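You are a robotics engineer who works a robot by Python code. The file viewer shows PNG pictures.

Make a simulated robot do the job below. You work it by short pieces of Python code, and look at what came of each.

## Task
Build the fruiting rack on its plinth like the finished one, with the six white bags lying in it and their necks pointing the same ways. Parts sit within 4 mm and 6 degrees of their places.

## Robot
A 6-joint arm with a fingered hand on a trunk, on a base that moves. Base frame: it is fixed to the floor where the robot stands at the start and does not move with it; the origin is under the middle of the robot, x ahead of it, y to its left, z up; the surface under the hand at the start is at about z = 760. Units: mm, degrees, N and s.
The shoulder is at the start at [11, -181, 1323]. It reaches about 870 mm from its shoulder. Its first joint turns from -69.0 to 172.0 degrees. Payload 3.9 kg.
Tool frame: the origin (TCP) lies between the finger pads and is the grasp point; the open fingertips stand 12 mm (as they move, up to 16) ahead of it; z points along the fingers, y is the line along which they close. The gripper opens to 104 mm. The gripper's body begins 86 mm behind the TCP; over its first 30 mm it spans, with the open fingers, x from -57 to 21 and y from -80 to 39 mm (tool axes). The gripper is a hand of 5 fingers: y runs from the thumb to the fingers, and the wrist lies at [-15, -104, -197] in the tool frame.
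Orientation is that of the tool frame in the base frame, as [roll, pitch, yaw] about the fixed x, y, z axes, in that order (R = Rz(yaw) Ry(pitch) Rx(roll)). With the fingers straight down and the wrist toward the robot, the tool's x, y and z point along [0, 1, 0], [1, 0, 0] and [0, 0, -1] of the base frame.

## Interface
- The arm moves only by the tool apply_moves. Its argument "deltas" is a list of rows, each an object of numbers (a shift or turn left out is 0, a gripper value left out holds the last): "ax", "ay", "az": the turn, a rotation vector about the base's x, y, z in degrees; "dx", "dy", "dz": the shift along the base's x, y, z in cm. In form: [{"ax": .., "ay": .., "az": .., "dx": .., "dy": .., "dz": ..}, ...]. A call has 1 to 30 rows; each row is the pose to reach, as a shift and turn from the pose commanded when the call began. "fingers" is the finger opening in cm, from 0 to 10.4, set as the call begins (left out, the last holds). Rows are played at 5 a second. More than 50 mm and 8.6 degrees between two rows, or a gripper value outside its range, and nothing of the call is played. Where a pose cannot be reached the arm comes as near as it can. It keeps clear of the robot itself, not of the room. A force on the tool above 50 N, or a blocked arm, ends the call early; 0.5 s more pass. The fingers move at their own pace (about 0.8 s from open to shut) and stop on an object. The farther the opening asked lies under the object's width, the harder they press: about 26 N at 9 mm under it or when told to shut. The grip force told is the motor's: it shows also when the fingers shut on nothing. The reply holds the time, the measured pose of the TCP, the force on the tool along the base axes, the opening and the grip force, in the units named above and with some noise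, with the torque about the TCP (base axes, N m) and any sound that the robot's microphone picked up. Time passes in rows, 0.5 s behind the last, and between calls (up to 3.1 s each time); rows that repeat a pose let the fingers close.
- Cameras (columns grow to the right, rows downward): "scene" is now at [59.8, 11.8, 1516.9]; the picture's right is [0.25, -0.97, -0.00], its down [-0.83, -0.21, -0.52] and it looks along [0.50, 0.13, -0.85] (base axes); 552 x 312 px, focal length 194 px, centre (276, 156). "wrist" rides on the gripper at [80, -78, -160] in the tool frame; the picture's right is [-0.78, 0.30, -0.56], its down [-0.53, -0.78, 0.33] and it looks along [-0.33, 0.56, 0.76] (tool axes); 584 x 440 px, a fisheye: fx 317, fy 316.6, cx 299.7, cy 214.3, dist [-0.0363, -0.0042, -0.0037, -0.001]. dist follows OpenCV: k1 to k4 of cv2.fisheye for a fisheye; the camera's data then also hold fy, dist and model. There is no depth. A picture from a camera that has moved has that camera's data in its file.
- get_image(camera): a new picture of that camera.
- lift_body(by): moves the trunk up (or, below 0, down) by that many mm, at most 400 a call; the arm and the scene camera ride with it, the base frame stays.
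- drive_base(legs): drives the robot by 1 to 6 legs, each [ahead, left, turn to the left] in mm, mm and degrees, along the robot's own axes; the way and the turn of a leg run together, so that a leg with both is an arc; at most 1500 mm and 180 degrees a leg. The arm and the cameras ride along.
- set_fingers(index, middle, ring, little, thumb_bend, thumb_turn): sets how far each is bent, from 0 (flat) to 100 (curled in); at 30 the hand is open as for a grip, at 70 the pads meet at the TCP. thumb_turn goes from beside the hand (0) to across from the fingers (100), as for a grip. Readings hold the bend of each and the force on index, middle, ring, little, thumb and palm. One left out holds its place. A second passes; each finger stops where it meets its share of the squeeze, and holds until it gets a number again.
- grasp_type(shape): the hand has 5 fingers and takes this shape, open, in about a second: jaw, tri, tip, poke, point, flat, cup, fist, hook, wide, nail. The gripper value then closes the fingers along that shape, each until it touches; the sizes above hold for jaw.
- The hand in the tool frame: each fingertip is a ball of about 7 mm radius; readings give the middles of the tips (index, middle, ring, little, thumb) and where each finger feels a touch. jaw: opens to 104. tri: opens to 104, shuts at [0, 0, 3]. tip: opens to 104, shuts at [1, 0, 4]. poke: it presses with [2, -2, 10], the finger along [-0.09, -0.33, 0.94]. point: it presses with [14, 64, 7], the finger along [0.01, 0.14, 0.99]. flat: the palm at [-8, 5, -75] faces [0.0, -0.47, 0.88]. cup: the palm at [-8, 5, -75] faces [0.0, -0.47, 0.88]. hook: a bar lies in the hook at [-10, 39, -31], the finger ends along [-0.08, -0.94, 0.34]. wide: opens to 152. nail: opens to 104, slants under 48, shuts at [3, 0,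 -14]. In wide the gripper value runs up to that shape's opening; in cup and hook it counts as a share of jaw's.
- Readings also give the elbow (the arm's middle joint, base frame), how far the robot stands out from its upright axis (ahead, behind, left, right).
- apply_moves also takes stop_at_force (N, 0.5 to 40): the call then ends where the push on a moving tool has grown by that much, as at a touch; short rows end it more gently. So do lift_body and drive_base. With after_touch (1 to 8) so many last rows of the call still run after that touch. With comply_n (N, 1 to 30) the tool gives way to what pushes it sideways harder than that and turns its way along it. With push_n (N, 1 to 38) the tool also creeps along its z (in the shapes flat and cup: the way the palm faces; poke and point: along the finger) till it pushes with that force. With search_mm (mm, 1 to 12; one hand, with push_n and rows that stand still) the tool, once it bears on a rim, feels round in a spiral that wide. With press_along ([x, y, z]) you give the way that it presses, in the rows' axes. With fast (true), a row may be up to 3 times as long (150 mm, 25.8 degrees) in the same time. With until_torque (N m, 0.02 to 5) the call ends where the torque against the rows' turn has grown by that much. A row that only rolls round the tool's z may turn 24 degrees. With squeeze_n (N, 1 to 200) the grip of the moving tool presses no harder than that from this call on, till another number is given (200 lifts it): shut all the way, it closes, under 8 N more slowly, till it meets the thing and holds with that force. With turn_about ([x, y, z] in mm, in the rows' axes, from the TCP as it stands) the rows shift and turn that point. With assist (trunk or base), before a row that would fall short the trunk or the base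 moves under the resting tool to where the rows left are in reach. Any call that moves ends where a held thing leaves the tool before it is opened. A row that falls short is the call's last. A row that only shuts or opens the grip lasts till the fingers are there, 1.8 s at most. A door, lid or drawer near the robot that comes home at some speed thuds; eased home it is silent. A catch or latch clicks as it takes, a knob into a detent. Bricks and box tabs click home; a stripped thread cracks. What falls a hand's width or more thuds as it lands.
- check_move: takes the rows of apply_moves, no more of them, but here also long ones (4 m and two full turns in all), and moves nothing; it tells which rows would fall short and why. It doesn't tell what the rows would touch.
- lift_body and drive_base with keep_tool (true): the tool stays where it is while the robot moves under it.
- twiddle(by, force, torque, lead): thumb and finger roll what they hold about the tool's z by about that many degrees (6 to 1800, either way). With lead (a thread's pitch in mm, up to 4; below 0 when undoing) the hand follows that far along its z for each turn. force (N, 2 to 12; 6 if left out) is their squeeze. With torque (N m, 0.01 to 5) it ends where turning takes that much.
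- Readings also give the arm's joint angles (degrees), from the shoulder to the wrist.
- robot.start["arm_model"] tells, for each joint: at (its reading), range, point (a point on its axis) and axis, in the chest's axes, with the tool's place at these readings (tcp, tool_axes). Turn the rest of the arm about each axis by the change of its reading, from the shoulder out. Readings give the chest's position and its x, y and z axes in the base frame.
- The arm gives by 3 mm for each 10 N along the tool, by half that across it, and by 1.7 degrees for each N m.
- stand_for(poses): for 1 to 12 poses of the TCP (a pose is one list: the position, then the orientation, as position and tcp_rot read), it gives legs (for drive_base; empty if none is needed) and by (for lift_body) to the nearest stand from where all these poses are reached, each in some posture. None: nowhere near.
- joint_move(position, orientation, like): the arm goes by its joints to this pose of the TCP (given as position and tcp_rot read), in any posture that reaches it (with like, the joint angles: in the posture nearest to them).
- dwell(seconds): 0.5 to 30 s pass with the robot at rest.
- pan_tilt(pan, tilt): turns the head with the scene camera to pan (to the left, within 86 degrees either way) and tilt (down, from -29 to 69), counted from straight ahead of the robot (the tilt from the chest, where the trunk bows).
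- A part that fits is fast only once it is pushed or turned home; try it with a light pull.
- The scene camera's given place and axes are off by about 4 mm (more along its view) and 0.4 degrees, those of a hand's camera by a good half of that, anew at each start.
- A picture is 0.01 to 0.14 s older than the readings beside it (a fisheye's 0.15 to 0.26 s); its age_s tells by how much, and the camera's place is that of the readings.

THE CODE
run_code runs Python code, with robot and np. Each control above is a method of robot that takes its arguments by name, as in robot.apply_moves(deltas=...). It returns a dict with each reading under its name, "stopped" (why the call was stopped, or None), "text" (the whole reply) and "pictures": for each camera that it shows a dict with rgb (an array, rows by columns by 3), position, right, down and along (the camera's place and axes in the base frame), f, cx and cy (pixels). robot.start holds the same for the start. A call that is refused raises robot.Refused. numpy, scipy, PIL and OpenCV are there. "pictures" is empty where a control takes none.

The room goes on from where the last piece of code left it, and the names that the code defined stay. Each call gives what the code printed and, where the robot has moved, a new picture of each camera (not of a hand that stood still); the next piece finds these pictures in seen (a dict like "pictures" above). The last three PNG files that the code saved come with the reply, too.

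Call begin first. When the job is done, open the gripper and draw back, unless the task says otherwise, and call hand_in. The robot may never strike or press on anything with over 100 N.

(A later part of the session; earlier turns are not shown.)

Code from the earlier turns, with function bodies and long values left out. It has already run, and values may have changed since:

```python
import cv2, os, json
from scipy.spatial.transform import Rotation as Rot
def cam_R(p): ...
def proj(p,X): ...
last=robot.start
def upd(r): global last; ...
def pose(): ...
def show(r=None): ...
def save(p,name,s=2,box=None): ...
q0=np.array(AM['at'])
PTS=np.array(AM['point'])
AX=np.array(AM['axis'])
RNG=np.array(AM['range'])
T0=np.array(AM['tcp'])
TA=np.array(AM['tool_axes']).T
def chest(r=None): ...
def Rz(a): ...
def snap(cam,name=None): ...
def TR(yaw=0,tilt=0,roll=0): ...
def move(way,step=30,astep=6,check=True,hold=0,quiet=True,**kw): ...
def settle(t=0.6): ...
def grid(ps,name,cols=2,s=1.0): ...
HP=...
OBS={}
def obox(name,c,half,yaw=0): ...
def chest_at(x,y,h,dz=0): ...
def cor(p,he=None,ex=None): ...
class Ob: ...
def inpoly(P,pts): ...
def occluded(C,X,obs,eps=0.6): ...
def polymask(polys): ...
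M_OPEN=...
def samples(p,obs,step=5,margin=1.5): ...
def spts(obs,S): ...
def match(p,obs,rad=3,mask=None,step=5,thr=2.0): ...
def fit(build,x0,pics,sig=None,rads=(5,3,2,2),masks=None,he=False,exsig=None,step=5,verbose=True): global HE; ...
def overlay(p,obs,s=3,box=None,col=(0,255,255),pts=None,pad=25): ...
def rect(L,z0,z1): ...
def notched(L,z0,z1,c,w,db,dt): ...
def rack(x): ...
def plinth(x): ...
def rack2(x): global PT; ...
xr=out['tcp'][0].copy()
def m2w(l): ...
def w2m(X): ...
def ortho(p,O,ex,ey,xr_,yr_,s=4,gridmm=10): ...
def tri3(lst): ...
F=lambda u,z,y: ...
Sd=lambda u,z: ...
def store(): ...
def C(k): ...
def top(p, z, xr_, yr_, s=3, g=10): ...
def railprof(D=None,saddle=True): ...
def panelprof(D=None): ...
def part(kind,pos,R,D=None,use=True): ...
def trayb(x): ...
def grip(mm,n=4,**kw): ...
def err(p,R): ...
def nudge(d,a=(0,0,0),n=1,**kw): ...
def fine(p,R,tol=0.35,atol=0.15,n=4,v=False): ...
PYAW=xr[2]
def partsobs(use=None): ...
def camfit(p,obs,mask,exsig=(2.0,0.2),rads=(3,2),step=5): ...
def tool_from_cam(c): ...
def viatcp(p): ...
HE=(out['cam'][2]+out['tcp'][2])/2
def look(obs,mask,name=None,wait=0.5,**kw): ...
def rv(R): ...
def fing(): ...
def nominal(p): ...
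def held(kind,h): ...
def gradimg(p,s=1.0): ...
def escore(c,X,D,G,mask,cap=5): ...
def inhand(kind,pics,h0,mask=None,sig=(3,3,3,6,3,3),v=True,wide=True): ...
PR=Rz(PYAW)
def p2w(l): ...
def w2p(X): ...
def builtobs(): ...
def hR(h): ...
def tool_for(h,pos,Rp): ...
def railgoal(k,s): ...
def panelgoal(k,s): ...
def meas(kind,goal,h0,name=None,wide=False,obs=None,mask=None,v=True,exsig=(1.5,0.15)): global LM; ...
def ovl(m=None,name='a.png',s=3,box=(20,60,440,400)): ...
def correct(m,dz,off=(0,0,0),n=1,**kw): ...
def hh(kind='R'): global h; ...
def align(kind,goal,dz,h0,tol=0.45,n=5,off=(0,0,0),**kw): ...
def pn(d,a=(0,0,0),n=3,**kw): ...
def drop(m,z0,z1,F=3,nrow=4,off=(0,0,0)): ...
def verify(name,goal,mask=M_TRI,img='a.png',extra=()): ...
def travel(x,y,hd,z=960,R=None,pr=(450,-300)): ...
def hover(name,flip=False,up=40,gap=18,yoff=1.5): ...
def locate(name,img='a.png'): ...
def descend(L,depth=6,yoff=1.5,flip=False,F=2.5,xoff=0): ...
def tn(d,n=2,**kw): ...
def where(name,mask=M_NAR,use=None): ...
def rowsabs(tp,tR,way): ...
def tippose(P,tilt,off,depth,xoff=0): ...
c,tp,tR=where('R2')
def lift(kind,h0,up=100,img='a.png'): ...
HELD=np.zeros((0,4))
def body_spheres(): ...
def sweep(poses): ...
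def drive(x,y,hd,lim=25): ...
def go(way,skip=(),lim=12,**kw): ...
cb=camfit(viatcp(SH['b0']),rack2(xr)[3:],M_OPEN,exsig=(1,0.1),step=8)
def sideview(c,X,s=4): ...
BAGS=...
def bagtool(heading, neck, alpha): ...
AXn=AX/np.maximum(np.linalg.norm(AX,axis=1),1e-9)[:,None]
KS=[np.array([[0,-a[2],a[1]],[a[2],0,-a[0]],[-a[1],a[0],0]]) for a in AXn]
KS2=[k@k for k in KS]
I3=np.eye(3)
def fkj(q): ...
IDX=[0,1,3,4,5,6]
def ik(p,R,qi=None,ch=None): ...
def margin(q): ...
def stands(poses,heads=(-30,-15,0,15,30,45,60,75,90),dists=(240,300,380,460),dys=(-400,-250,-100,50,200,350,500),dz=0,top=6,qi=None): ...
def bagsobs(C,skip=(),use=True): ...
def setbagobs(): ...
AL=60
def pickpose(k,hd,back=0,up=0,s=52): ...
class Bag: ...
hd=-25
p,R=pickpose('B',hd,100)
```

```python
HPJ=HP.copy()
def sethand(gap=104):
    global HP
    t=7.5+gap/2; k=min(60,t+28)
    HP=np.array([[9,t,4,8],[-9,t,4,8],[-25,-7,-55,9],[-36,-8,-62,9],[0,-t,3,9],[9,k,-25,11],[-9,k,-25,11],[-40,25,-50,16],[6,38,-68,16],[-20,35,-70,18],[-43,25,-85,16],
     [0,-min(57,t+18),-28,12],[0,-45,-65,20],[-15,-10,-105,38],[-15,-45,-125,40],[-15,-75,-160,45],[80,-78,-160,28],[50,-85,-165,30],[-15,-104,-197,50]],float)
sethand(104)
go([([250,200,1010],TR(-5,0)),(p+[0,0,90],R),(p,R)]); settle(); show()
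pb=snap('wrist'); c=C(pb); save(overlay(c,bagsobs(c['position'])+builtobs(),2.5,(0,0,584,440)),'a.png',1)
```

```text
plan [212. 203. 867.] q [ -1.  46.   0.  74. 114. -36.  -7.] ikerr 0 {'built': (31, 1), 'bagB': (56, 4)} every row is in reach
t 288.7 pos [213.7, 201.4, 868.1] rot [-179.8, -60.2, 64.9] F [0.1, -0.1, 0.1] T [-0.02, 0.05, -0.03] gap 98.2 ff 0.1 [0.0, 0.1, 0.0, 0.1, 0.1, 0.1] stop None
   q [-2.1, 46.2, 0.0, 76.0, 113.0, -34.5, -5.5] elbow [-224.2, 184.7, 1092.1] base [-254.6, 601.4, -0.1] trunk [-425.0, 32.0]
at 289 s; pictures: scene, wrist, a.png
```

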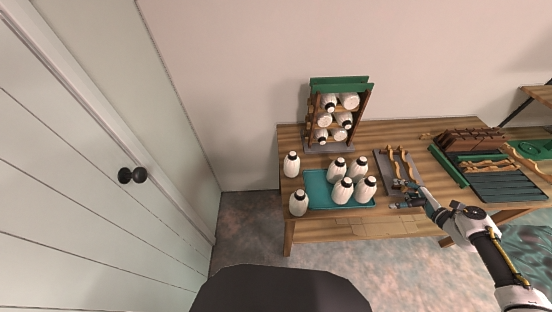

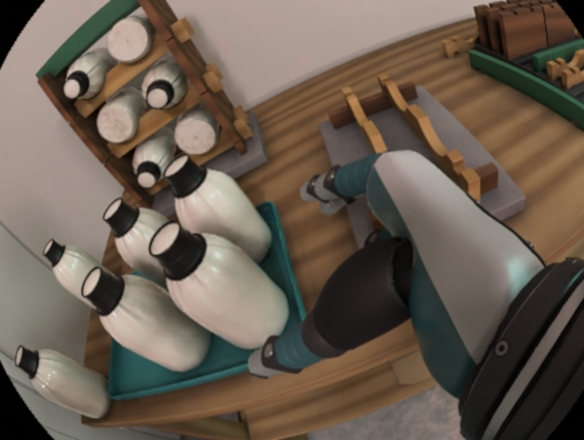

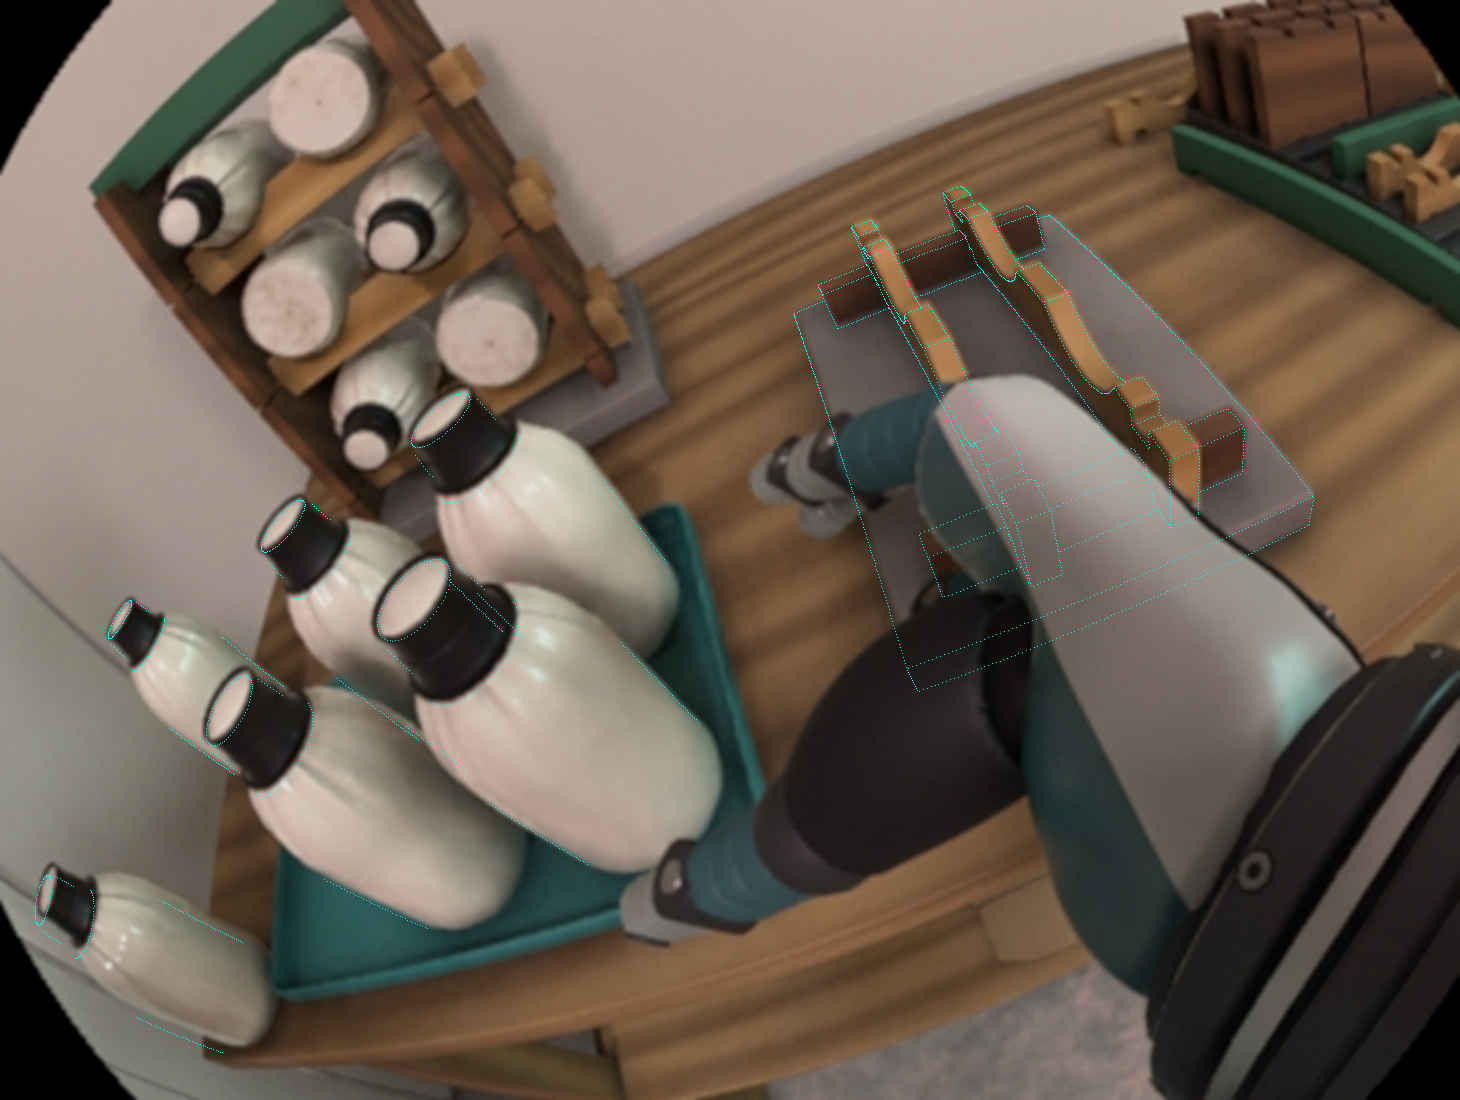

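```python
def bagheld(h):
    # h: x,y,z of the body's middle in the tool frame; alpha; beta (neck toward +y)
    a,b=np.radians(h[3:5]); return np.array(h[:3]),np.array([np.sin(a)*np.cos(b),np.sin(b),-np.cos(a)*np.cos(b)])
def baginhand(p,h0,mask,sig=(3,3,3,4,4),v=True,rads=(8,5,3,2)):
    c=cor(nominal(p)); b=lambda x:[Bag(*bagheld(x),c['position'])]
    x,cs=fit(b,h0,[nominal(p)],sig=sig,masks=[mask],rads=rads,step=2,verbose=False)
    if v: print('bag in hand',x)
    return x,overlay(c,b(x),2.5,(60,100,440,420))
M_BAG=polymask([[(285,205),(310,175),(335,160),(385,145),(420,148),(470,188),(545,252),(584,250),(584,440),(452,440),(450,400),(405,325),(335,360),(290,368),(252,355),(250,325),(275,315),(305,310),(320,270),(345,245),(335,240),(292,232)]])
p,R=pickpose('B',hd,0)
r=move((p,R),step=12,stop_at_force=2.5); show()
F0=np.array(settle(1.0)['mean force']); a=snap('wrist')
r=grip(0,6,squeeze_n=8); print(fing(),r.get('touch')); settle(); b=snap('wrist')
HB0=np.array([-1.7,0,4.5,AL,0])
hb,im=baginhand(b,HB0,M_BAG); grid([cv2.resize(a['rgb'][100:420,60:440],None,fx=2.5,fy=2.5),im],'a.png',2,0.8)
```

```text
t 293.1 pos [248.6, 282.6, 817.0] rot [179.9, -59.9, 65.2] F [-1.1, 0.3, -0.1] T [0.03, 0.02, 0.0] gap 98.2 ff 0.0 [0.0, 0.1, 0.0, 0.0, 0.0, 0.0] stop None
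   q [4.3, 30.7, 0.0, 72.6, 94.7, -33.7, -3.0] elbow [-193.6, 253.9, 1041.0] base [-254.6, 601.4, -0.1] trunk [-425.0, 32.0]
{'gap': 75.4, 'ff': 7.9, 'f': [0.0, 6.0, 0.1, 0.0, 6.3, 0.1], 'F': [-0.1, 0.1, 0.1], 'T': [-0.02, -0.01, -0.01], 'tips': [[8.1, 49.6, 5.8], [-8.0, 43.2, 3.8], [-24.9, -5.6, -63.9], [-35.9, -6.6, -69.7], [0.6, -39.4, 2.8]]} [None, [-7.5, 38.4, 3.5], None, None, [-0.2, -32.7, 2.8]]
bag in hand [-3.19  1.09  0.24 62.55  1.94]
at 297 s; pictures: scene, wrist, a.png
```

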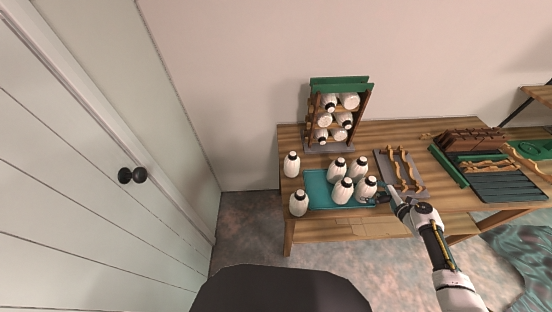

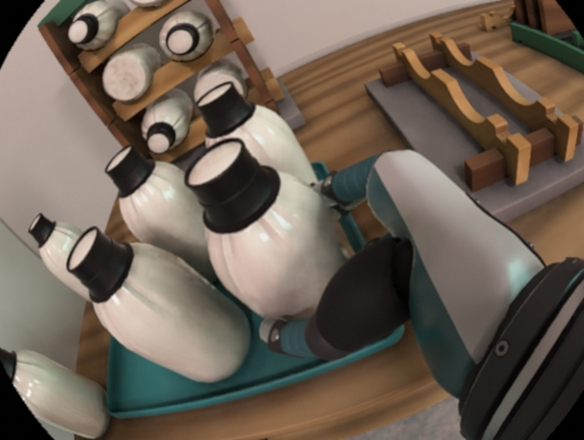

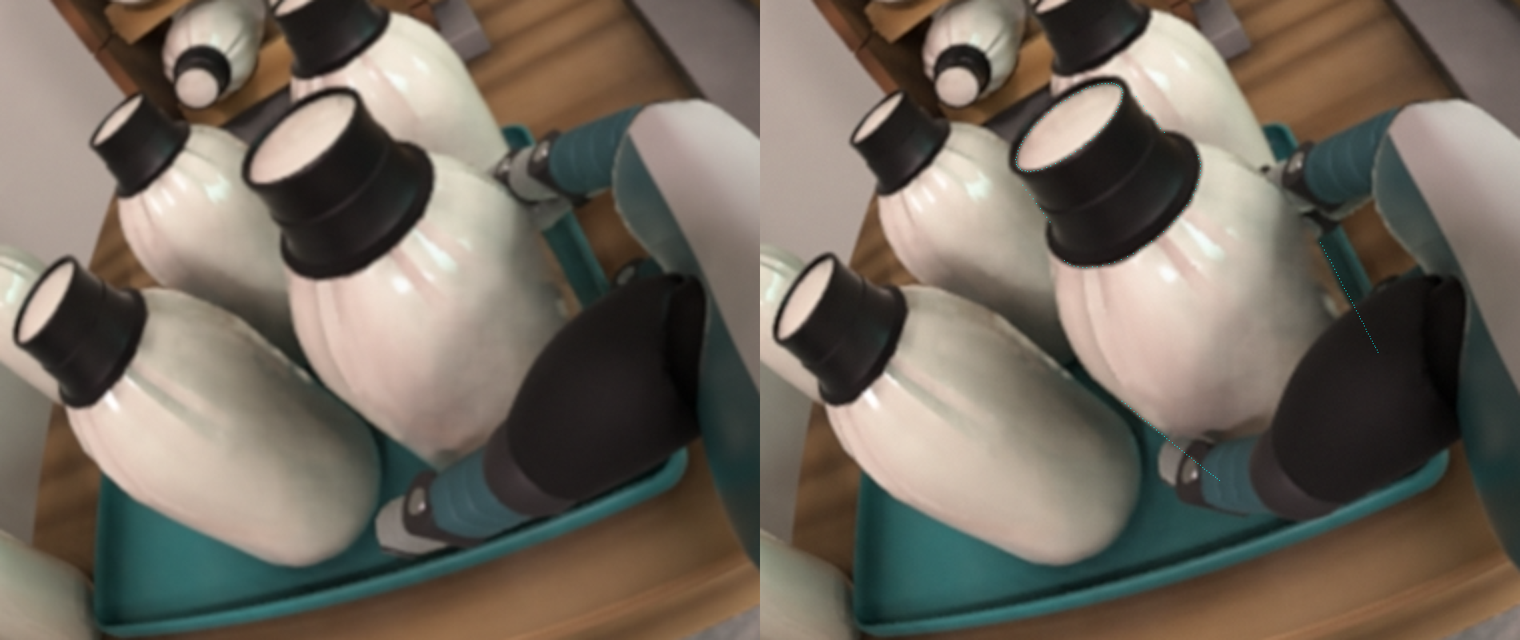

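```python
for i in range(3):
    r=settle(1.0); print(r['bend'],fing(),r.get('touch'))
r=grip(0,6,squeeze_n=10); print(r['bend'],fing(),r.get('touch'))
```

```text
[35.0, 42.0, 100.0, 100.0, 46.0, 100.0] {'gap': 73.9, 'ff': 7.5, 'f': [0.1, 6.0, 0.0, 0.0, 6.2, 0.1], 'F': [-0.1, 0.5, 0.0], 'T': [-0.01, -0.04, -0.04], 'tips': [[8.1, 49.6, 5.8], [-8.0, 43.2, 3.8], [-25.4, -3.4, -66.3], [-37.0, -5.3, -71.3], [0.6, -39.4, 2.8]]} [None, [-7.9, 38.6, 3.9], None, None, [-1.1, -33.1, 1.6]]
[35.0, 42.0, 100.0, 100.0, 46.0, 100.0] {'gap': 73.9, 'ff': 8.2, 'f': [0.1, 5.9, 0.0, 0.1, 6.2, 0.0], 'F': [0.0, -0.5, -0.2], 'T': [-0.03, -0.02, 0.02], 'tips': [[8.1, 49.6, 5.8], [-8.0, 43.2, 3.8], [-25.4, -3.4, -66.3], [-37.0, -5.3, -71.3], [0.6, -39.4, 2.8]]} [None, [-8.4, 38.0, 3.6], None, None, [0.1, -33.1, 3.0]]
[35.0, 42.0, 100.0, 100.0, 46.0, 100.0] {'gap': 73.9, 'ff': 7.8, 'f': [0.1, 6.0, 0.1, 0.0, 6.2, 0.1], 'F': [-0.5, -0.4, -0.3], 'T': [0.0, -0.05, 0.01], 'tips': [[8.1, 49.6, 5.8], [-8.0, 43.2, 3.8], [-25.4, -3.4, -66.3], [-37.0, -5.3, -71.3], [0.6, -39.4, 2.8]]} [None, [-7.6, 37.4, 4.7], None, None, [0.1, -32.5, 3.8]]
[38.0, 42.0, 100.0, 100.0, 47.0, 99.0] {'gap': 71.1, 'ff': 10.2, 'f': [0.3, 7.5, 0.0, 0.0, 7.9, 0.1], 'F': [0.1, 0.0, -0.8], 'T': [-0.07, -0.02, 0.01], 'tips': [[7.4, 47.3, 6.1], [-8.7, 43.7, 4.3], [-25.4, -3.4, -66.3], [-37.0, -5.3, -71.3], [0.6, -38.0, 3.2]]} [[10.1, 39.2, -9.8], [-9.6, 38.7, 3.7], None, None, [0.7, -31.8, 3.0]]
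at 302 s; pictures: scene, wrist
```

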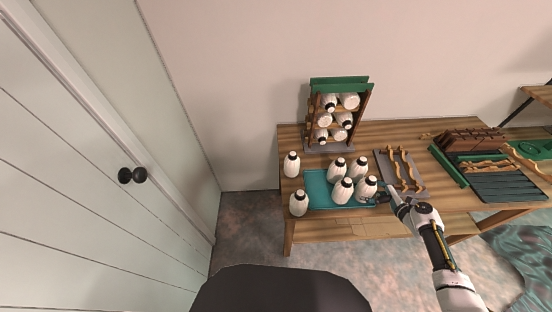

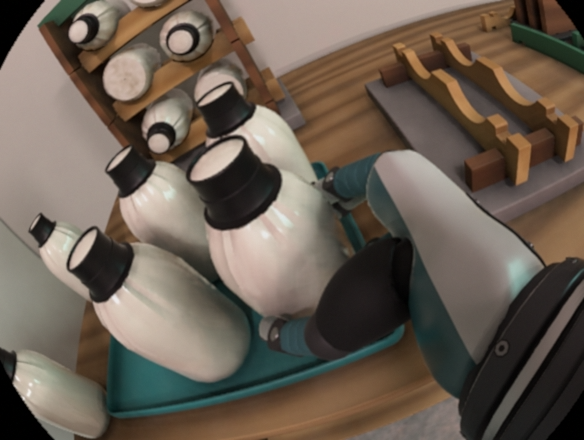

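```python
F0=np.array(settle(1.5)['mean force'])
nudge((0,0,20),n=4); r=settle(1.5); print(np.array(r['mean force'])-F0,r['bend'],fing(),r.get('touch'))
b=snap('wrist'); hb,im=baginhand(b,hb,M_BAG); save(im,'a.png',1)
```

```text
[ 0.07 -0.37 -2.47] [38.0, 42.0, 100.0, 100.0, 47.0, 100.0] {'gap': 71.4, 'ff': 10.2, 'f': [0.2, 8.0, 0.0, 0.1, 8.1, 0.0], 'F': [-0.9, -0.6, -1.9], 'T': [-0.03, -0.03, 0.0], 'tips': [[7.4, 47.3, 6.1], [-8.7, 43.7, 4.3], [-25.4, -3.4, -66.3], [-37.0, -5.3, -71.3], [-1.7, -38.6, 3.8]]} [None, [-9.1, 39.3, 3.9], None, None, [-0.8, -31.7, 3.5]]
bag in hand [-4.38  1.82 -0.26 65.73  2.42]
at 306 s; pictures: scene, wrist, a.png
```

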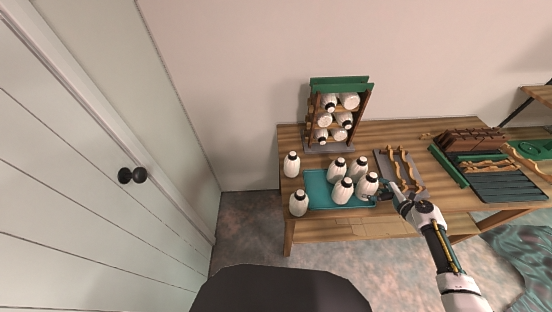

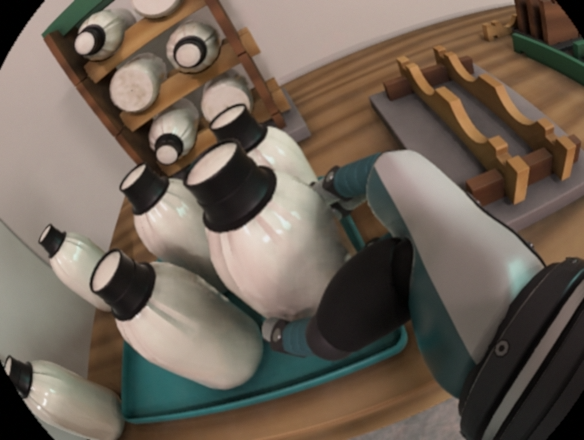

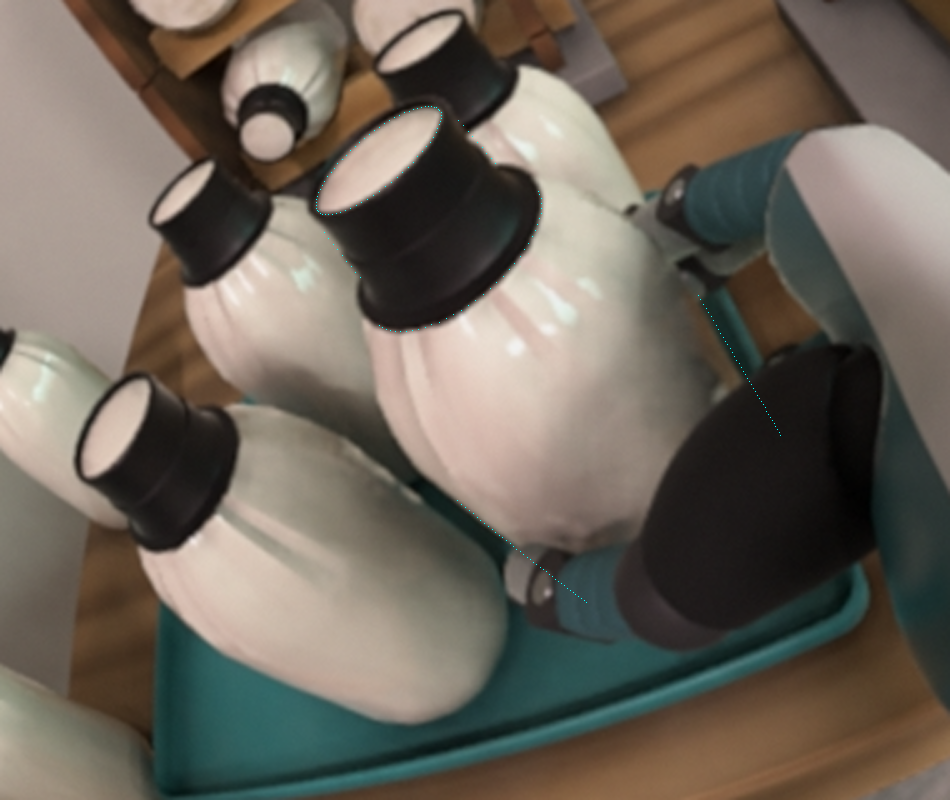

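```python
BS=np.array([14.4,20.5,113.5,36,16.8,16.0])
class Bag:
    def __init__(s,pos,n,C,use=True,bs=None,zr=(12,72)):
        bs=BS if bs is None else bs
        n=np.array(n,float); n/=np.linalg.norm(n); pos=np.array(pos,float); d=np.array(C)-pos; a=d-n*(d@n); D=np.linalg.norm(a); a/=D; b=np.cross(n,a)
        s.pos=pos-n*5; s.R=np.array([b,n,a]).T; s.t=80; s.use=use; th=np.linspace(0,2*np.pi,16,endpoint=False); s.prof=np.c_[np.cos(th),np.sin(th)]*34
        E=[]; rad=lambda t:a*np.cos(t)+b*np.sin(t); pt=lambda r,z,t:pos+n*(z-50)+r*rad(t)
        for r,z,full in ((bs[0],138,1),(bs[1],bs[2],0)):
            tt=np.linspace(-np.pi,np.pi,25) if full else np.linspace(-1.4,1.4,13)
            for t0,t1 in zip(tt[:-1],tt[1:]): E.append([pt(r,z,t0),pt(r,z,t1),n if full else rad((t0+t1)/2),n if full else rad((t0+t1)/2)])
        for (r0,z0,r1,z1) in ((bs[3],zr[0],bs[3],zr[1]),(bs[4],122,bs[5],135)):
            t=np.arccos(min(1,r0/D))
            for sg in (1,-1): E.append([pt(r0,z0,sg*t),pt(r1,z1,sg*t),a,a])
        s.E=np.array(E)
land=lambda: rack2(xr)[3:]+builtobs()
for nm,pp in (('pb',pb),('a',a)):
    c=camfit(viatcp(pp),land(),M_OPEN,exsig=(1,0.1),step=8); PT=17; pc=dict(c); 
    # undo the mount correction so that fit() puts it back
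    Rn=cam_R(c)@Rot.from_rotvec(np.radians(HE[3:])).as_matrix().T; pc['position']=c['position']-Rn@HE[:3]; pc['right'],pc['down'],pc['along']=Rn.T
    ks='ABCD'
    bb=lambda x:[Bag(np.array(BAGS[k])+[x[6+2*i],x[7+2*i],50],[0,0,1],c['position'],bs=x[:6]) for i,k in enumerate(ks)]
    x,_=fit(bb,np.r_[BS,np.zeros(8)],[pc],sig=[1]*6+[0.7]*8,masks=[M_OPEN],rads=(4,3,2),step=2)
    tp,tR=tool_from_cam(c); print(nm,'B in tool',(np.array(BAGS['B'])+[x[8],x[9],50]-tp)@tR,tR[2])
save(overlay(c,bb(x),3.5,(40,60,400,420)),'a.png',1)
```

```text
x [ 13.49  20.84 114.65  36.38  16.98  14.79   0.75   1.03  -0.6    1.22   0.33   1.48   1.3    1.08] 
sd [0.13 0.3  0.28 0.09 0.3  0.3  0.18 0.3  0.19 0.19 0.32 0.36 0.33 0.21]
res [(345, 0.24)]
pb B in tool [ -2.61  -2.62 105.76] [ 0.87 -0.   -0.5 ]
x [ 13.22  21.16 114.44  36.5   17.    15.02   0.83   0.5   -0.27   1.05   0.12   1.07   1.3    0.71] 
sd [0.11 0.21 0.2  0.08 0.21 0.21 0.16 0.23 0.17 0.11 0.34 0.32 0.35 0.14]
res [(297, 0.26)]
a B in tool [-1.51  0.61  4.43] [ 0.86  0.   -0.5 ]
at 306 s; pictures: a.png
```

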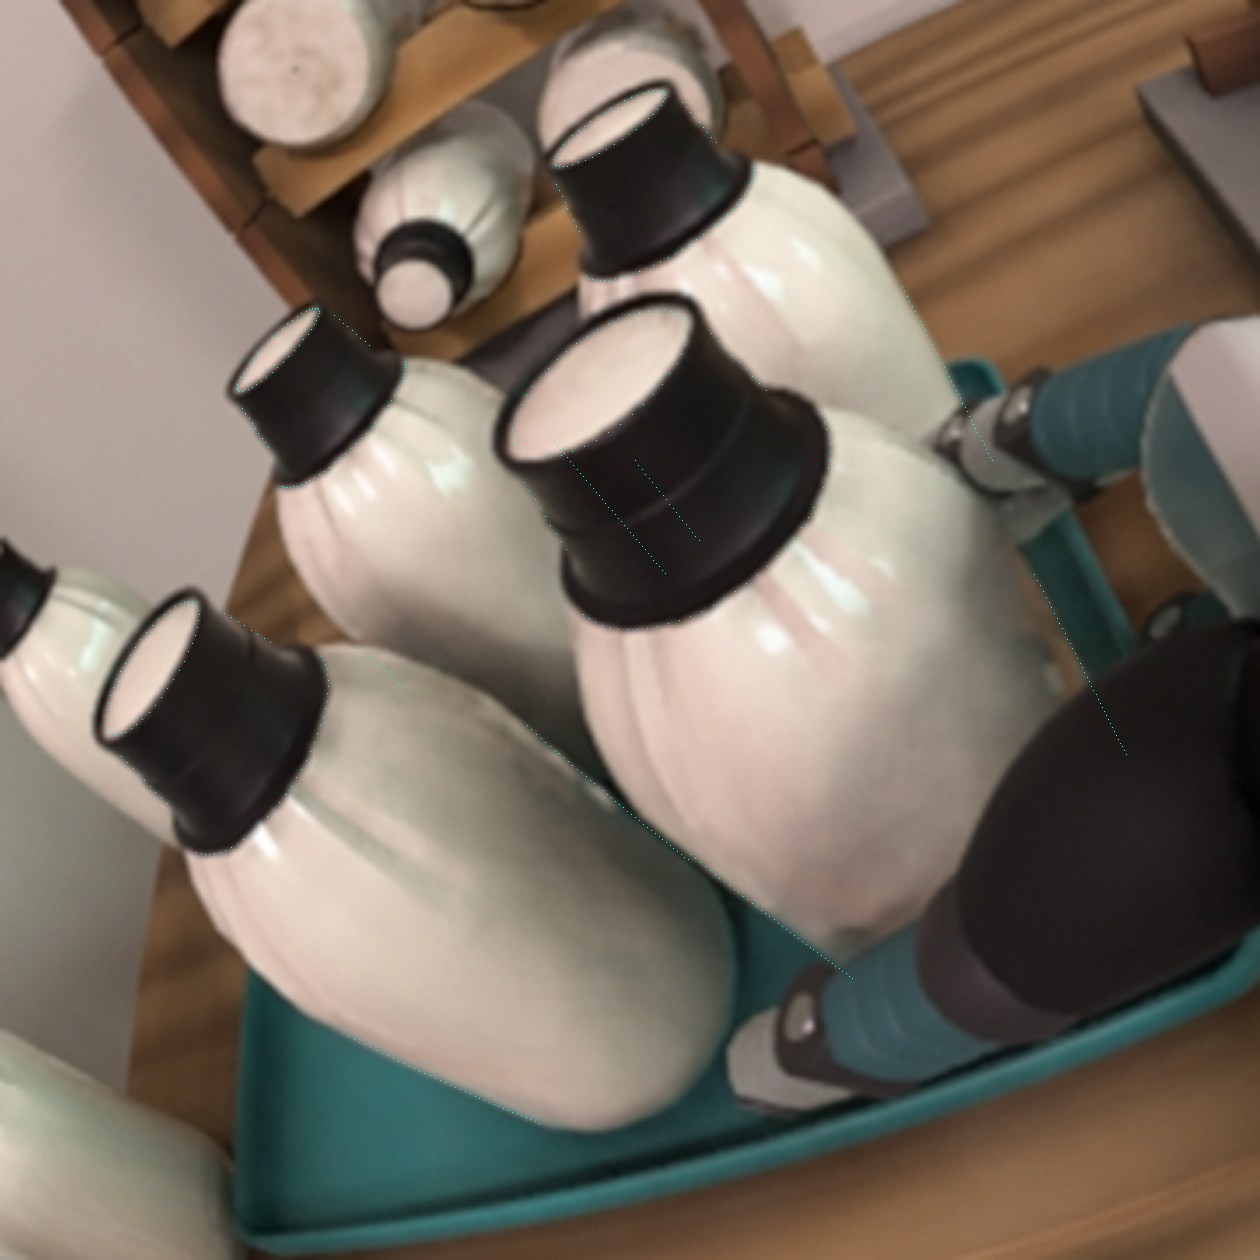

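```python
BS=np.array([13.25,21.1,114.5,36.4,17,15])
for k,d in dict(A=(0.8,0.7),C=(0.2,1.2),D=(1.3,0.9)).items(): BAGS[k][0]+=d[0]; BAGS[k][1]+=d[1]
def baginhand(p,h0,mask=None,sig=(0.7,0.7,0.7,5,5),v=True,rads=(10,6,3,2),prior=None):
    mask=M_BAG if mask is None else mask
    c=cor(nominal(p)); b=lambda x:[Bag(*bagheld(x),c['position'],zr=(62,72))]
    x,cs=fit(b,h0,[nominal(p)],sig=sig,masks=[mask],rads=rads,step=2,verbose=False)
    if v: print('bag in hand',x)
    return x,overlay(c,b(x),2.5,(60,100,440,420))
HB0=np.array([-1.7,3.5,4.5,60,0]); hb,im=baginhand(b,HB0); save(im,'a.png',1)
del BAGS['B']; setbagobs(); sethand(75)
def setheldbag(hb):
    global HELD,HP
    c,n=bagheld(hb); HELD=np.array([np.r_[c+n*s,r] for s,r in ((-22,42),(10,37),(40,34),(72,20))]); HP=np.vstack([HP[:19],HELD])
setheldbag(hb)
def baggoal(k,s):
    neck=s*(1 if k%2==0 else -1)
    return p2w([47.5*s,0,63+96*k]),PR@np.array([0,neck,0.]),neck
def bagtool_for(hb,pos,n,heading,spin=0):
    c,nt=bagheld(hb); yt=np.array([0,1.,0])-nt*nt[1]; yt/=np.linalg.norm(yt)
    y=Rz(heading)[:,0]; y=y-n*(y@n); y/=np.linalg.norm(y)
    y=y*np.cos(np.radians(spin))+np.array([0,0,1.])*np.sin(np.radians(spin))   # spin>0 raises the finger side
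    R=np.array([n,y,np.cross(n,y)]).T@np.array([nt,yt,np.cross(nt,yt)])
    return np.array(pos)-R@c,R
gp,gn,neck=baggoal(0,1)
p,R=pose(); go(([p[0]-5,p[1]-25,975],R),skip=('table',),lim=5,step=20)
stands([bagtool_for(hb,gp+[0,0,110],gn,PYAW),bagtool_for(hb,gp,gn,PYAW)],heads=(0,10,20,30),dists=(240,280,320,380),dys=(300,400,500,550))
print(fing())
```

```text
bag in hand [-2.22  3.94  3.81 62.14  0.72]
plan [243. 258. 975.] q [ -6.  50.   0. 101.  81. -29.  36.] ikerr 0 {'built': (51, 10), 'bagA': (27, 19), 'bagAn': (45, 19), 'bagC': (52, 19), 'bagD': (21, 0), 'bagDn': (37, 0)} every row is in reach
  45 (-160, 592, 20) [[-9, 62, 86, 23, -53, 23], [2, 44, 67, 10, -42, 13]]
  40 (-146, 492, 20) [[-3, 49, 99, 10, -69, 22], [0, 35, 81, -2, -54, 19]]
  39 (-119, 592, 10) [[7, 45, 89, 15, -62, 4], [10, 34, 70, 5, -46, 1]]
  38 (-126, 642, 10) [[10, 49, 80, 21, -56, -1], [14, 38, 60, 12, -40, -6]]
  37 (-186, 492, 20) [[8, 42, 88, 7, -68, 13], [10, 32, 70, -3, -51, 13]]
  37 (-173, 392, 30) [[-7, 49, 104, 6, -78, 33], [-4, 34, 86, -8, -62, 30]]
{'gap': 72.8, 'ff': 10.6, 'f': [0.3, 7.7, 0.0, 0.1, 7.8, 0.0], 'F': [-0.9, -0.2, -3.1], 'T': [-0.03, 0.0, -0.01], 'tips': [[7.4, 47.3, 6.1], [-8.7, 43.7, 4.3], [-25.4, -3.4, -66.3], [-37.0, -5.3, -71.3], [0.3, -38.6, 3.3]]}
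at 308 s; pictures: scene, wrist, a.png
```

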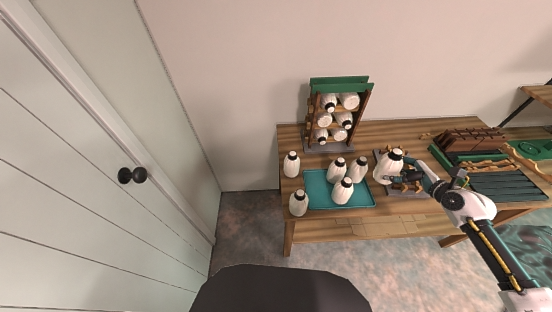

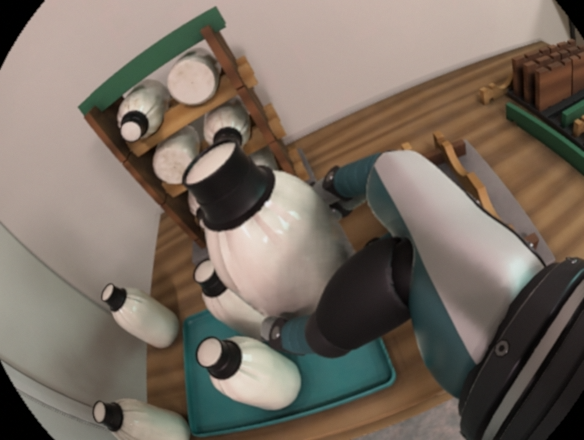

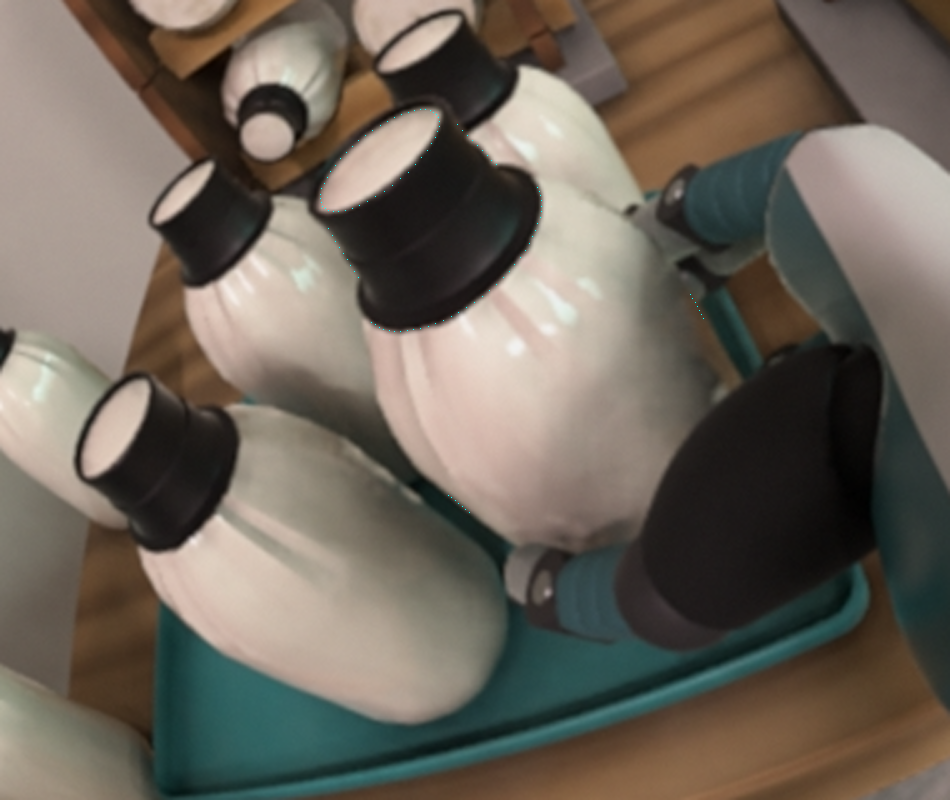

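```python
p,R=pose(); p1,R1=bagtool_for(hb,[320,60,915],gn,PYAW)
def slerp(Ra,Rb,t): return Rot.from_rotvec(Rot.from_matrix(Rb@Ra.T).as_rotvec()*t).as_matrix()@Ra
go([([280,120,975],R),([310,70,930],slerp(R,R1,0.5))],step=20,astep=4); settle(); hb,im1=baginhand(snap('wrist'),hb); print(fing())
go((p1,R1),step=20,astep=4); settle(); hb,im2=baginhand(snap('wrist'),hb); print(fing()); grid([im1,im2],'a.png',2,0.7)
```

```text
plan [310  70 930] q [ 35.  40.   0.  54.  56. -56. -13.] ikerr 0 {'built': (42, 19)} every row is in reach
bag in hand [-1.46  3.07  3.93 59.98  0.45]
{'gap': 71.9, 'ff': 10.1, 'f': [0.0, 7.4, 0.0, 0.0, 7.5, 0.0], 'F': [0.5, -0.5, -3.1], 'T': [-0.02, 0.02, 0.0], 'tips': [[7.4, 47.3, 6.1], [-8.7, 43.7, 4.3], [-25.4, -3.4, -66.3], [-37.0, -5.3, -71.3], [-0.7, -38.2, 2.9]]}
plan [316.  64. 917.] q [ 30.  27.   0.  62.   7. -52. -18.] ikerr 0 {'built': (42, 19)} every row is in reach
bag in hand [-0.97  2.79  3.9  58.74  0.96]
{'gap': 70.0, 'ff': 9.8, 'f': [0.2, 7.5, 0.1, 0.0, 7.5, 0.0], 'F': [0.3, 0.1, -3.5], 'T': [-0.01, 0.04, -0.02], 'tips': [[7.4, 47.3, 6.1], [-8.3, 44.4, 3.7], [-25.4, -3.4, -66.3], [-37.0, -5.3, -71.3], [0.5, -38.3, 3.1]]}
at 317 s; pictures: scene, wrist, a.png
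```

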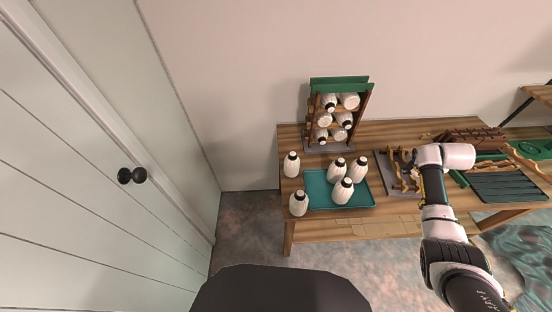

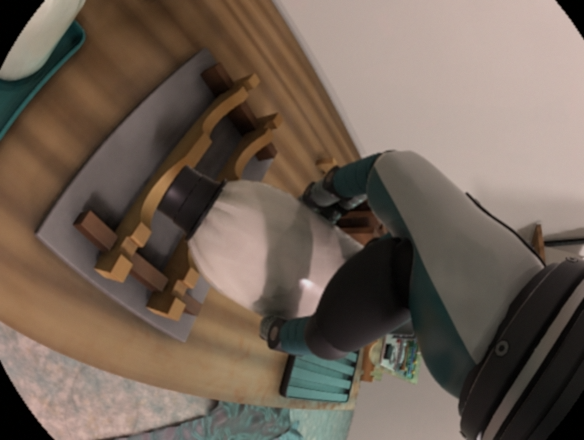

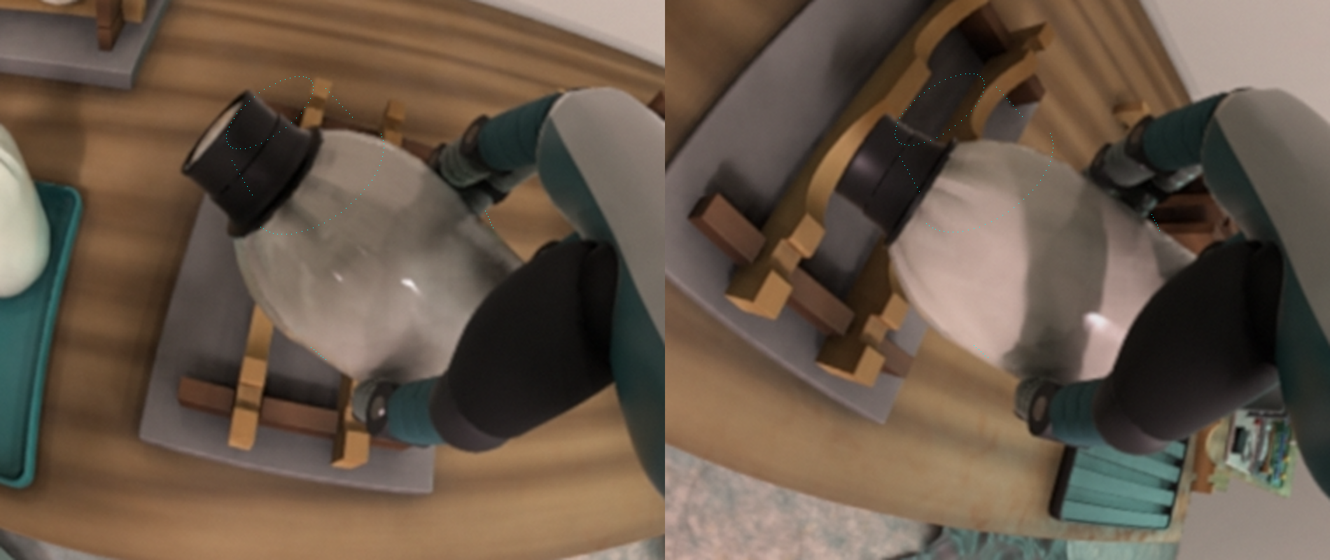

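```python
_baginhand=baginhand
def baginhand(p,h0,mask=None,v=True,arange=(-25,50),sig=(1.5,1,1.5,5,5)):
    mask=M_BAG if mask is None else mask
    c=cor(nominal(p)); G=gradimg(p,1.5); best=[]
    def sc(x):
        o=[Bag(*bagheld(x),c['position'],zr=(40,72))]; S=samples(c,o,2.5); X,D=spts(o,S); return escore(c,X,D,G,mask,8)
    for da in np.arange(arange[0],arange[1]+1,2.5):
        for db in (-8,-5,-2.5,0,2.5,5,8):
            x=np.array(h0,float)+[0,0,0,da,db]; best.append((sc(x),x))
    best.sort(key=lambda a:-a[0]); res=[]
    b=lambda x:[Bag(*bagheld(x),c['position'],zr=(40,72))]
    for s_,x in best[:4]:
        x,_=fit(b,x,[nominal(p)],sig=sig,masks=[mask],rads=(5,3,2),step=2,verbose=False); res.append((sc(x),x))
    res.sort(key=lambda a:-a[0]); x=res[0][1]
    if v: print('bag in hand',x,[round(a[0]) for a in res])
    return x,overlay(c,b(x),2.5,(60,100,440,420))
pw=seen['wrist']; hb,im=baginhand(pw,[-2,3.5,4,62,0]); save(im,'a.png',1)
```

```text
bag in hand [-0.66  2.13  5.31 77.27  7.41] [199, 187, 178, 177]
at 317 s; pictures: a.png
```

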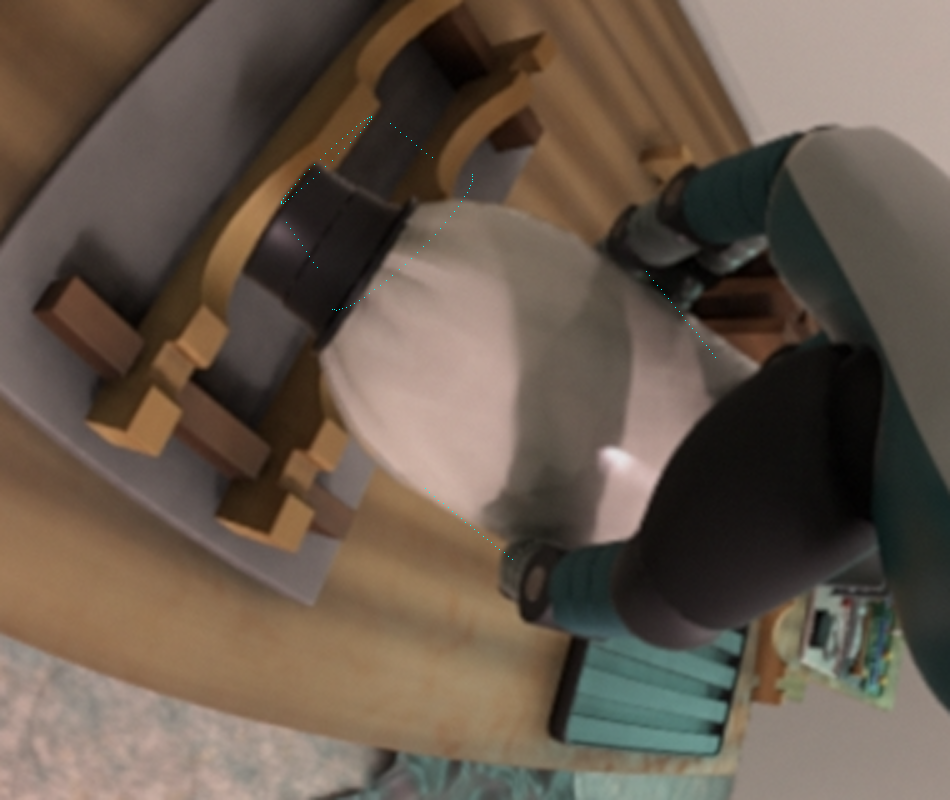

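```python
PROF=[(36.4,15),(36.4,75),(34.8,89),(30.5,101),(24,110)]
class Bag:
    def __init__(s,pos,n,C,use=True,bs=None,zr=(15,75),face=None):
        bs=BS if bs is None else bs
        n=np.array(n,float); n/=np.linalg.norm(n); pos=np.array(pos,float); d=np.array(C)-pos; hC=d@n+50; a=d-n*(d@n); D=np.linalg.norm(a); a/=D; b=np.cross(n,a)
        s.pos=pos-n*5; s.R=np.array([b,n,a]).T; s.t=80; s.use=use; th=np.linspace(0,2*np.pi,16,endpoint=False); s.prof=np.c_[np.cos(th),np.sin(th)]*33
        E=[]; rad=lambda t:a*np.cos(t)+b*np.sin(t); pt=lambda r,z,t:pos+n*(z-50)+r*rad(t)
        s.face=face=((hC-138)/D>0.18) if face is None else face
        tt=np.linspace(-np.pi,np.pi,25) if face else (np.linspace(-1.4,1.4,25))
        for t0,t1 in zip(tt[:-1],tt[1:]): r=bs[0] if face else bs[5]; E.append([pt(r,138,t0),pt(r,138,t1),n if face else a,n if face else a])
        tt=np.linspace(-1.4,1.4,13)
        for t0,t1 in zip(tt[:-1],tt[1:]): E.append([pt(bs[1],bs[2],t0),pt(bs[1],bs[2],t1),a,a])
        for (r0,z0,r1,z1) in ((bs[3],zr[0],bs[3],zr[1]),(36.2,77,34.8,89),(34.8,89,30.5,101),(bs[4],122,bs[5],135)):
            k=(r1-r0)/(z1-z0); t=np.arccos(np.clip((r0+k*(hC-z0))/D,-1,1))
            for sg in (1,-1): E.append([pt(r0,z0,sg*t),pt(r1,z1,sg*t),a,a])
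        s.E=np.array(E)
        s.dark=np.array([pt(15.5,z,t) for z in (119,124,129,135) for t in (-1.1,-.55,0,.55,1.1)])
        s.light=np.array([pt(r,z,t) for r,z in ((36,60),(36,75),(34,90),(30,101),(25,108)) for t in (-.9,-.45,0,.45,.9)])
def bagscore(c,o,G,mask):
    S=samples(c,[o],2.5); X,D=spts([o],S); e=escore(c,X,D,G,mask,8)/max(len(S),1)
    im=c['rgb']; 
    def col(P):
        uv=np.round(proj(c,P)).astype(int); return im[np.clip(uv[:,1],0,439),np.clip(uv[:,0],0,583)].astype(float)
    dk=col(o.dark); lt=col(o.light)
    return e+4*np.mean((dk.max(1)<85)&(dk[:,0]-dk[:,2]<16))+4*np.mean((lt.min(1)>65)&(lt[:,2]>0.72*lt[:,0]))
def baginhand(p,h0,mask=None,v=True,arange=(-25,50),sig=(1.5,1,1.5,5,5)):
    mask=M_BAG if mask is None else mask
    c=cor(nominal(p)); G=gradimg(p,1.5); best=[]
    sc=lambda x:bagscore(c,Bag(*bagheld(x),c['position'],zr=(45,75)),G,mask)
    for da in np.arange(arange[0],arange[1]+1,2.5):
        for db in (-12,-9,-6,-3,0,3,6,9,12):
            x=np.array(h0,float)+[0,0,0,da,db]; best.append((sc(x),x))
    best.sort(key=lambda a:-a[0]); res=[]
    for s_,x in best[:4]:
        fc=Bag(*bagheld(x),c['position']).face; b=lambda x:[Bag(*bagheld(x),c['position'],zr=(45,75),face=fc)]
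        x,_=fit(b,x,[nominal(p)],sig=sig,masks=[mask],rads=(5,3,2),step=2,verbose=False); res.append((sc(x),x))
    res.sort(key=lambda a:-a[0]); x=res[0][1]
    if v: print('bag in hand',x,[round(a[0],1) for a in res])
    return x,overlay(c,[Bag(*bagheld(x),c['position'],zr=(45,75))],2.5,(60,100,440,420))
hb,im=baginhand(pw,[-2,3.5,4,62,0]); save(im,'a.png',1)
```

```text
bag in hand [-0.95  4.36  6.13 91.65  2.37] [np.float64(13.2), np.float64(13.0), np.float64(12.8), np.float64(12.8)]
at 317 s; pictures: a.png
```

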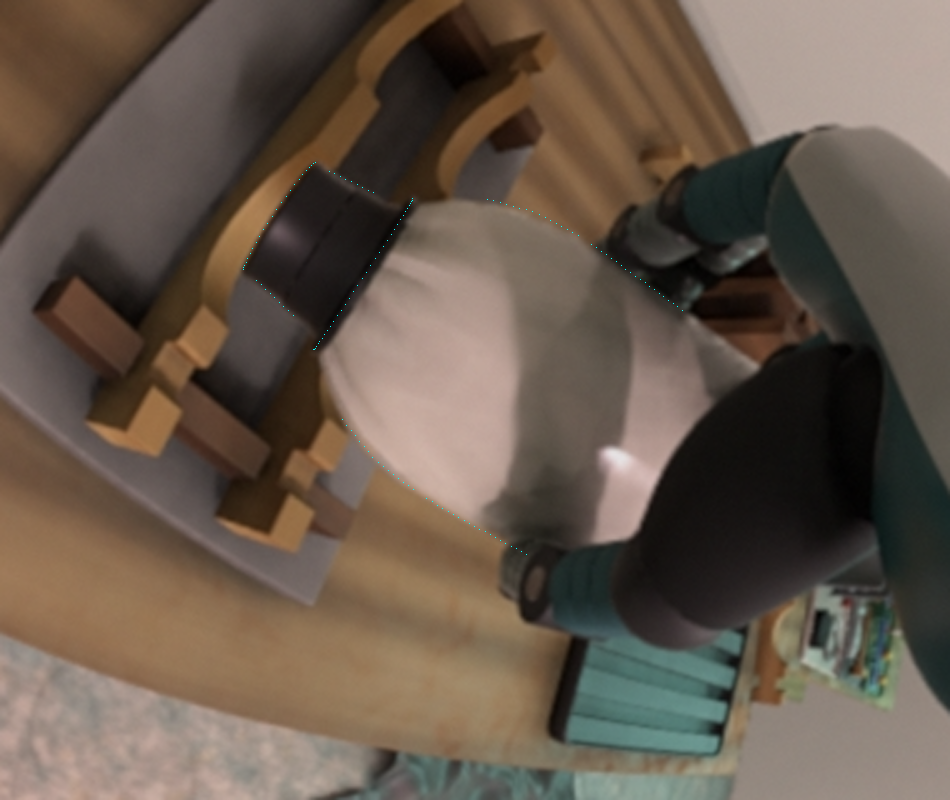

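```python
r=upd(robot.set_fingers(index=60)); print(r['bend'],fing(),r.get('touch'))
hb,im=baginhand(snap('wrist'),hb,arange=(-10,20))
r=settle(1.0); print(r['bend'],fing(),r.get('touch'))
hb,im=baginhand(snap('wrist'),hb,arange=(-10,20)); save(im,'a.png',1)
```

```text
[40.0, 42.0, 100.0, 100.0, 46.0, 100.0] {'gap': 67.7, 'ff': 8.3, 'f': [3.8, 4.6, 0.1, 0.0, 8.3, 0.0], 'F': [-0.8, 0.1, -2.6], 'T': [0.03, 0.0, -0.01], 'tips': [[7.8, 44.1, 5.8], [-7.6, 43.1, 4.0], [-25.4, -3.4, -66.3], [-37.0, -5.3, -71.3], [0.5, -38.3, 3.1]]} [[7.9, 38.8, 3.8], [-8.0, 37.8, 4.2], None, None, [0.3, -33.5, 3.6]]
bag in hand [-1.11  3.79  8.22 91.09  1.81] [np.float64(13.3), np.float64(13.1), np.float64(13.0), np.float64(13.0)]
[40.0, 42.0, 100.0, 100.0, 46.0, 100.0] {'gap': 67.7, 'ff': 7.8, 'f': [3.8, 4.6, 0.1, 0.0, 8.3, 0.1], 'F': [0.0, 0.9, -2.4], 'T': [-0.02, 0.03, -0.02], 'tips': [[7.8, 44.1, 5.8], [-7.6, 43.1, 4.0], [-25.4, -3.4, -66.3], [-37.0, -5.3, -71.3], [0.5, -38.3, 3.1]]} [[8.2, 38.9, 4.2], [-7.5, 37.9, 3.9], None, None, [0.2, -33.7, 4.1]]
bag in hand [-1.06  4.3  10.22 91.33  1.53] [np.float64(13.2), np.float64(13.2), np.float64(13.0), np.float64(13.0)]
at 319 s; pictures: scene, wrist, a.png
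```

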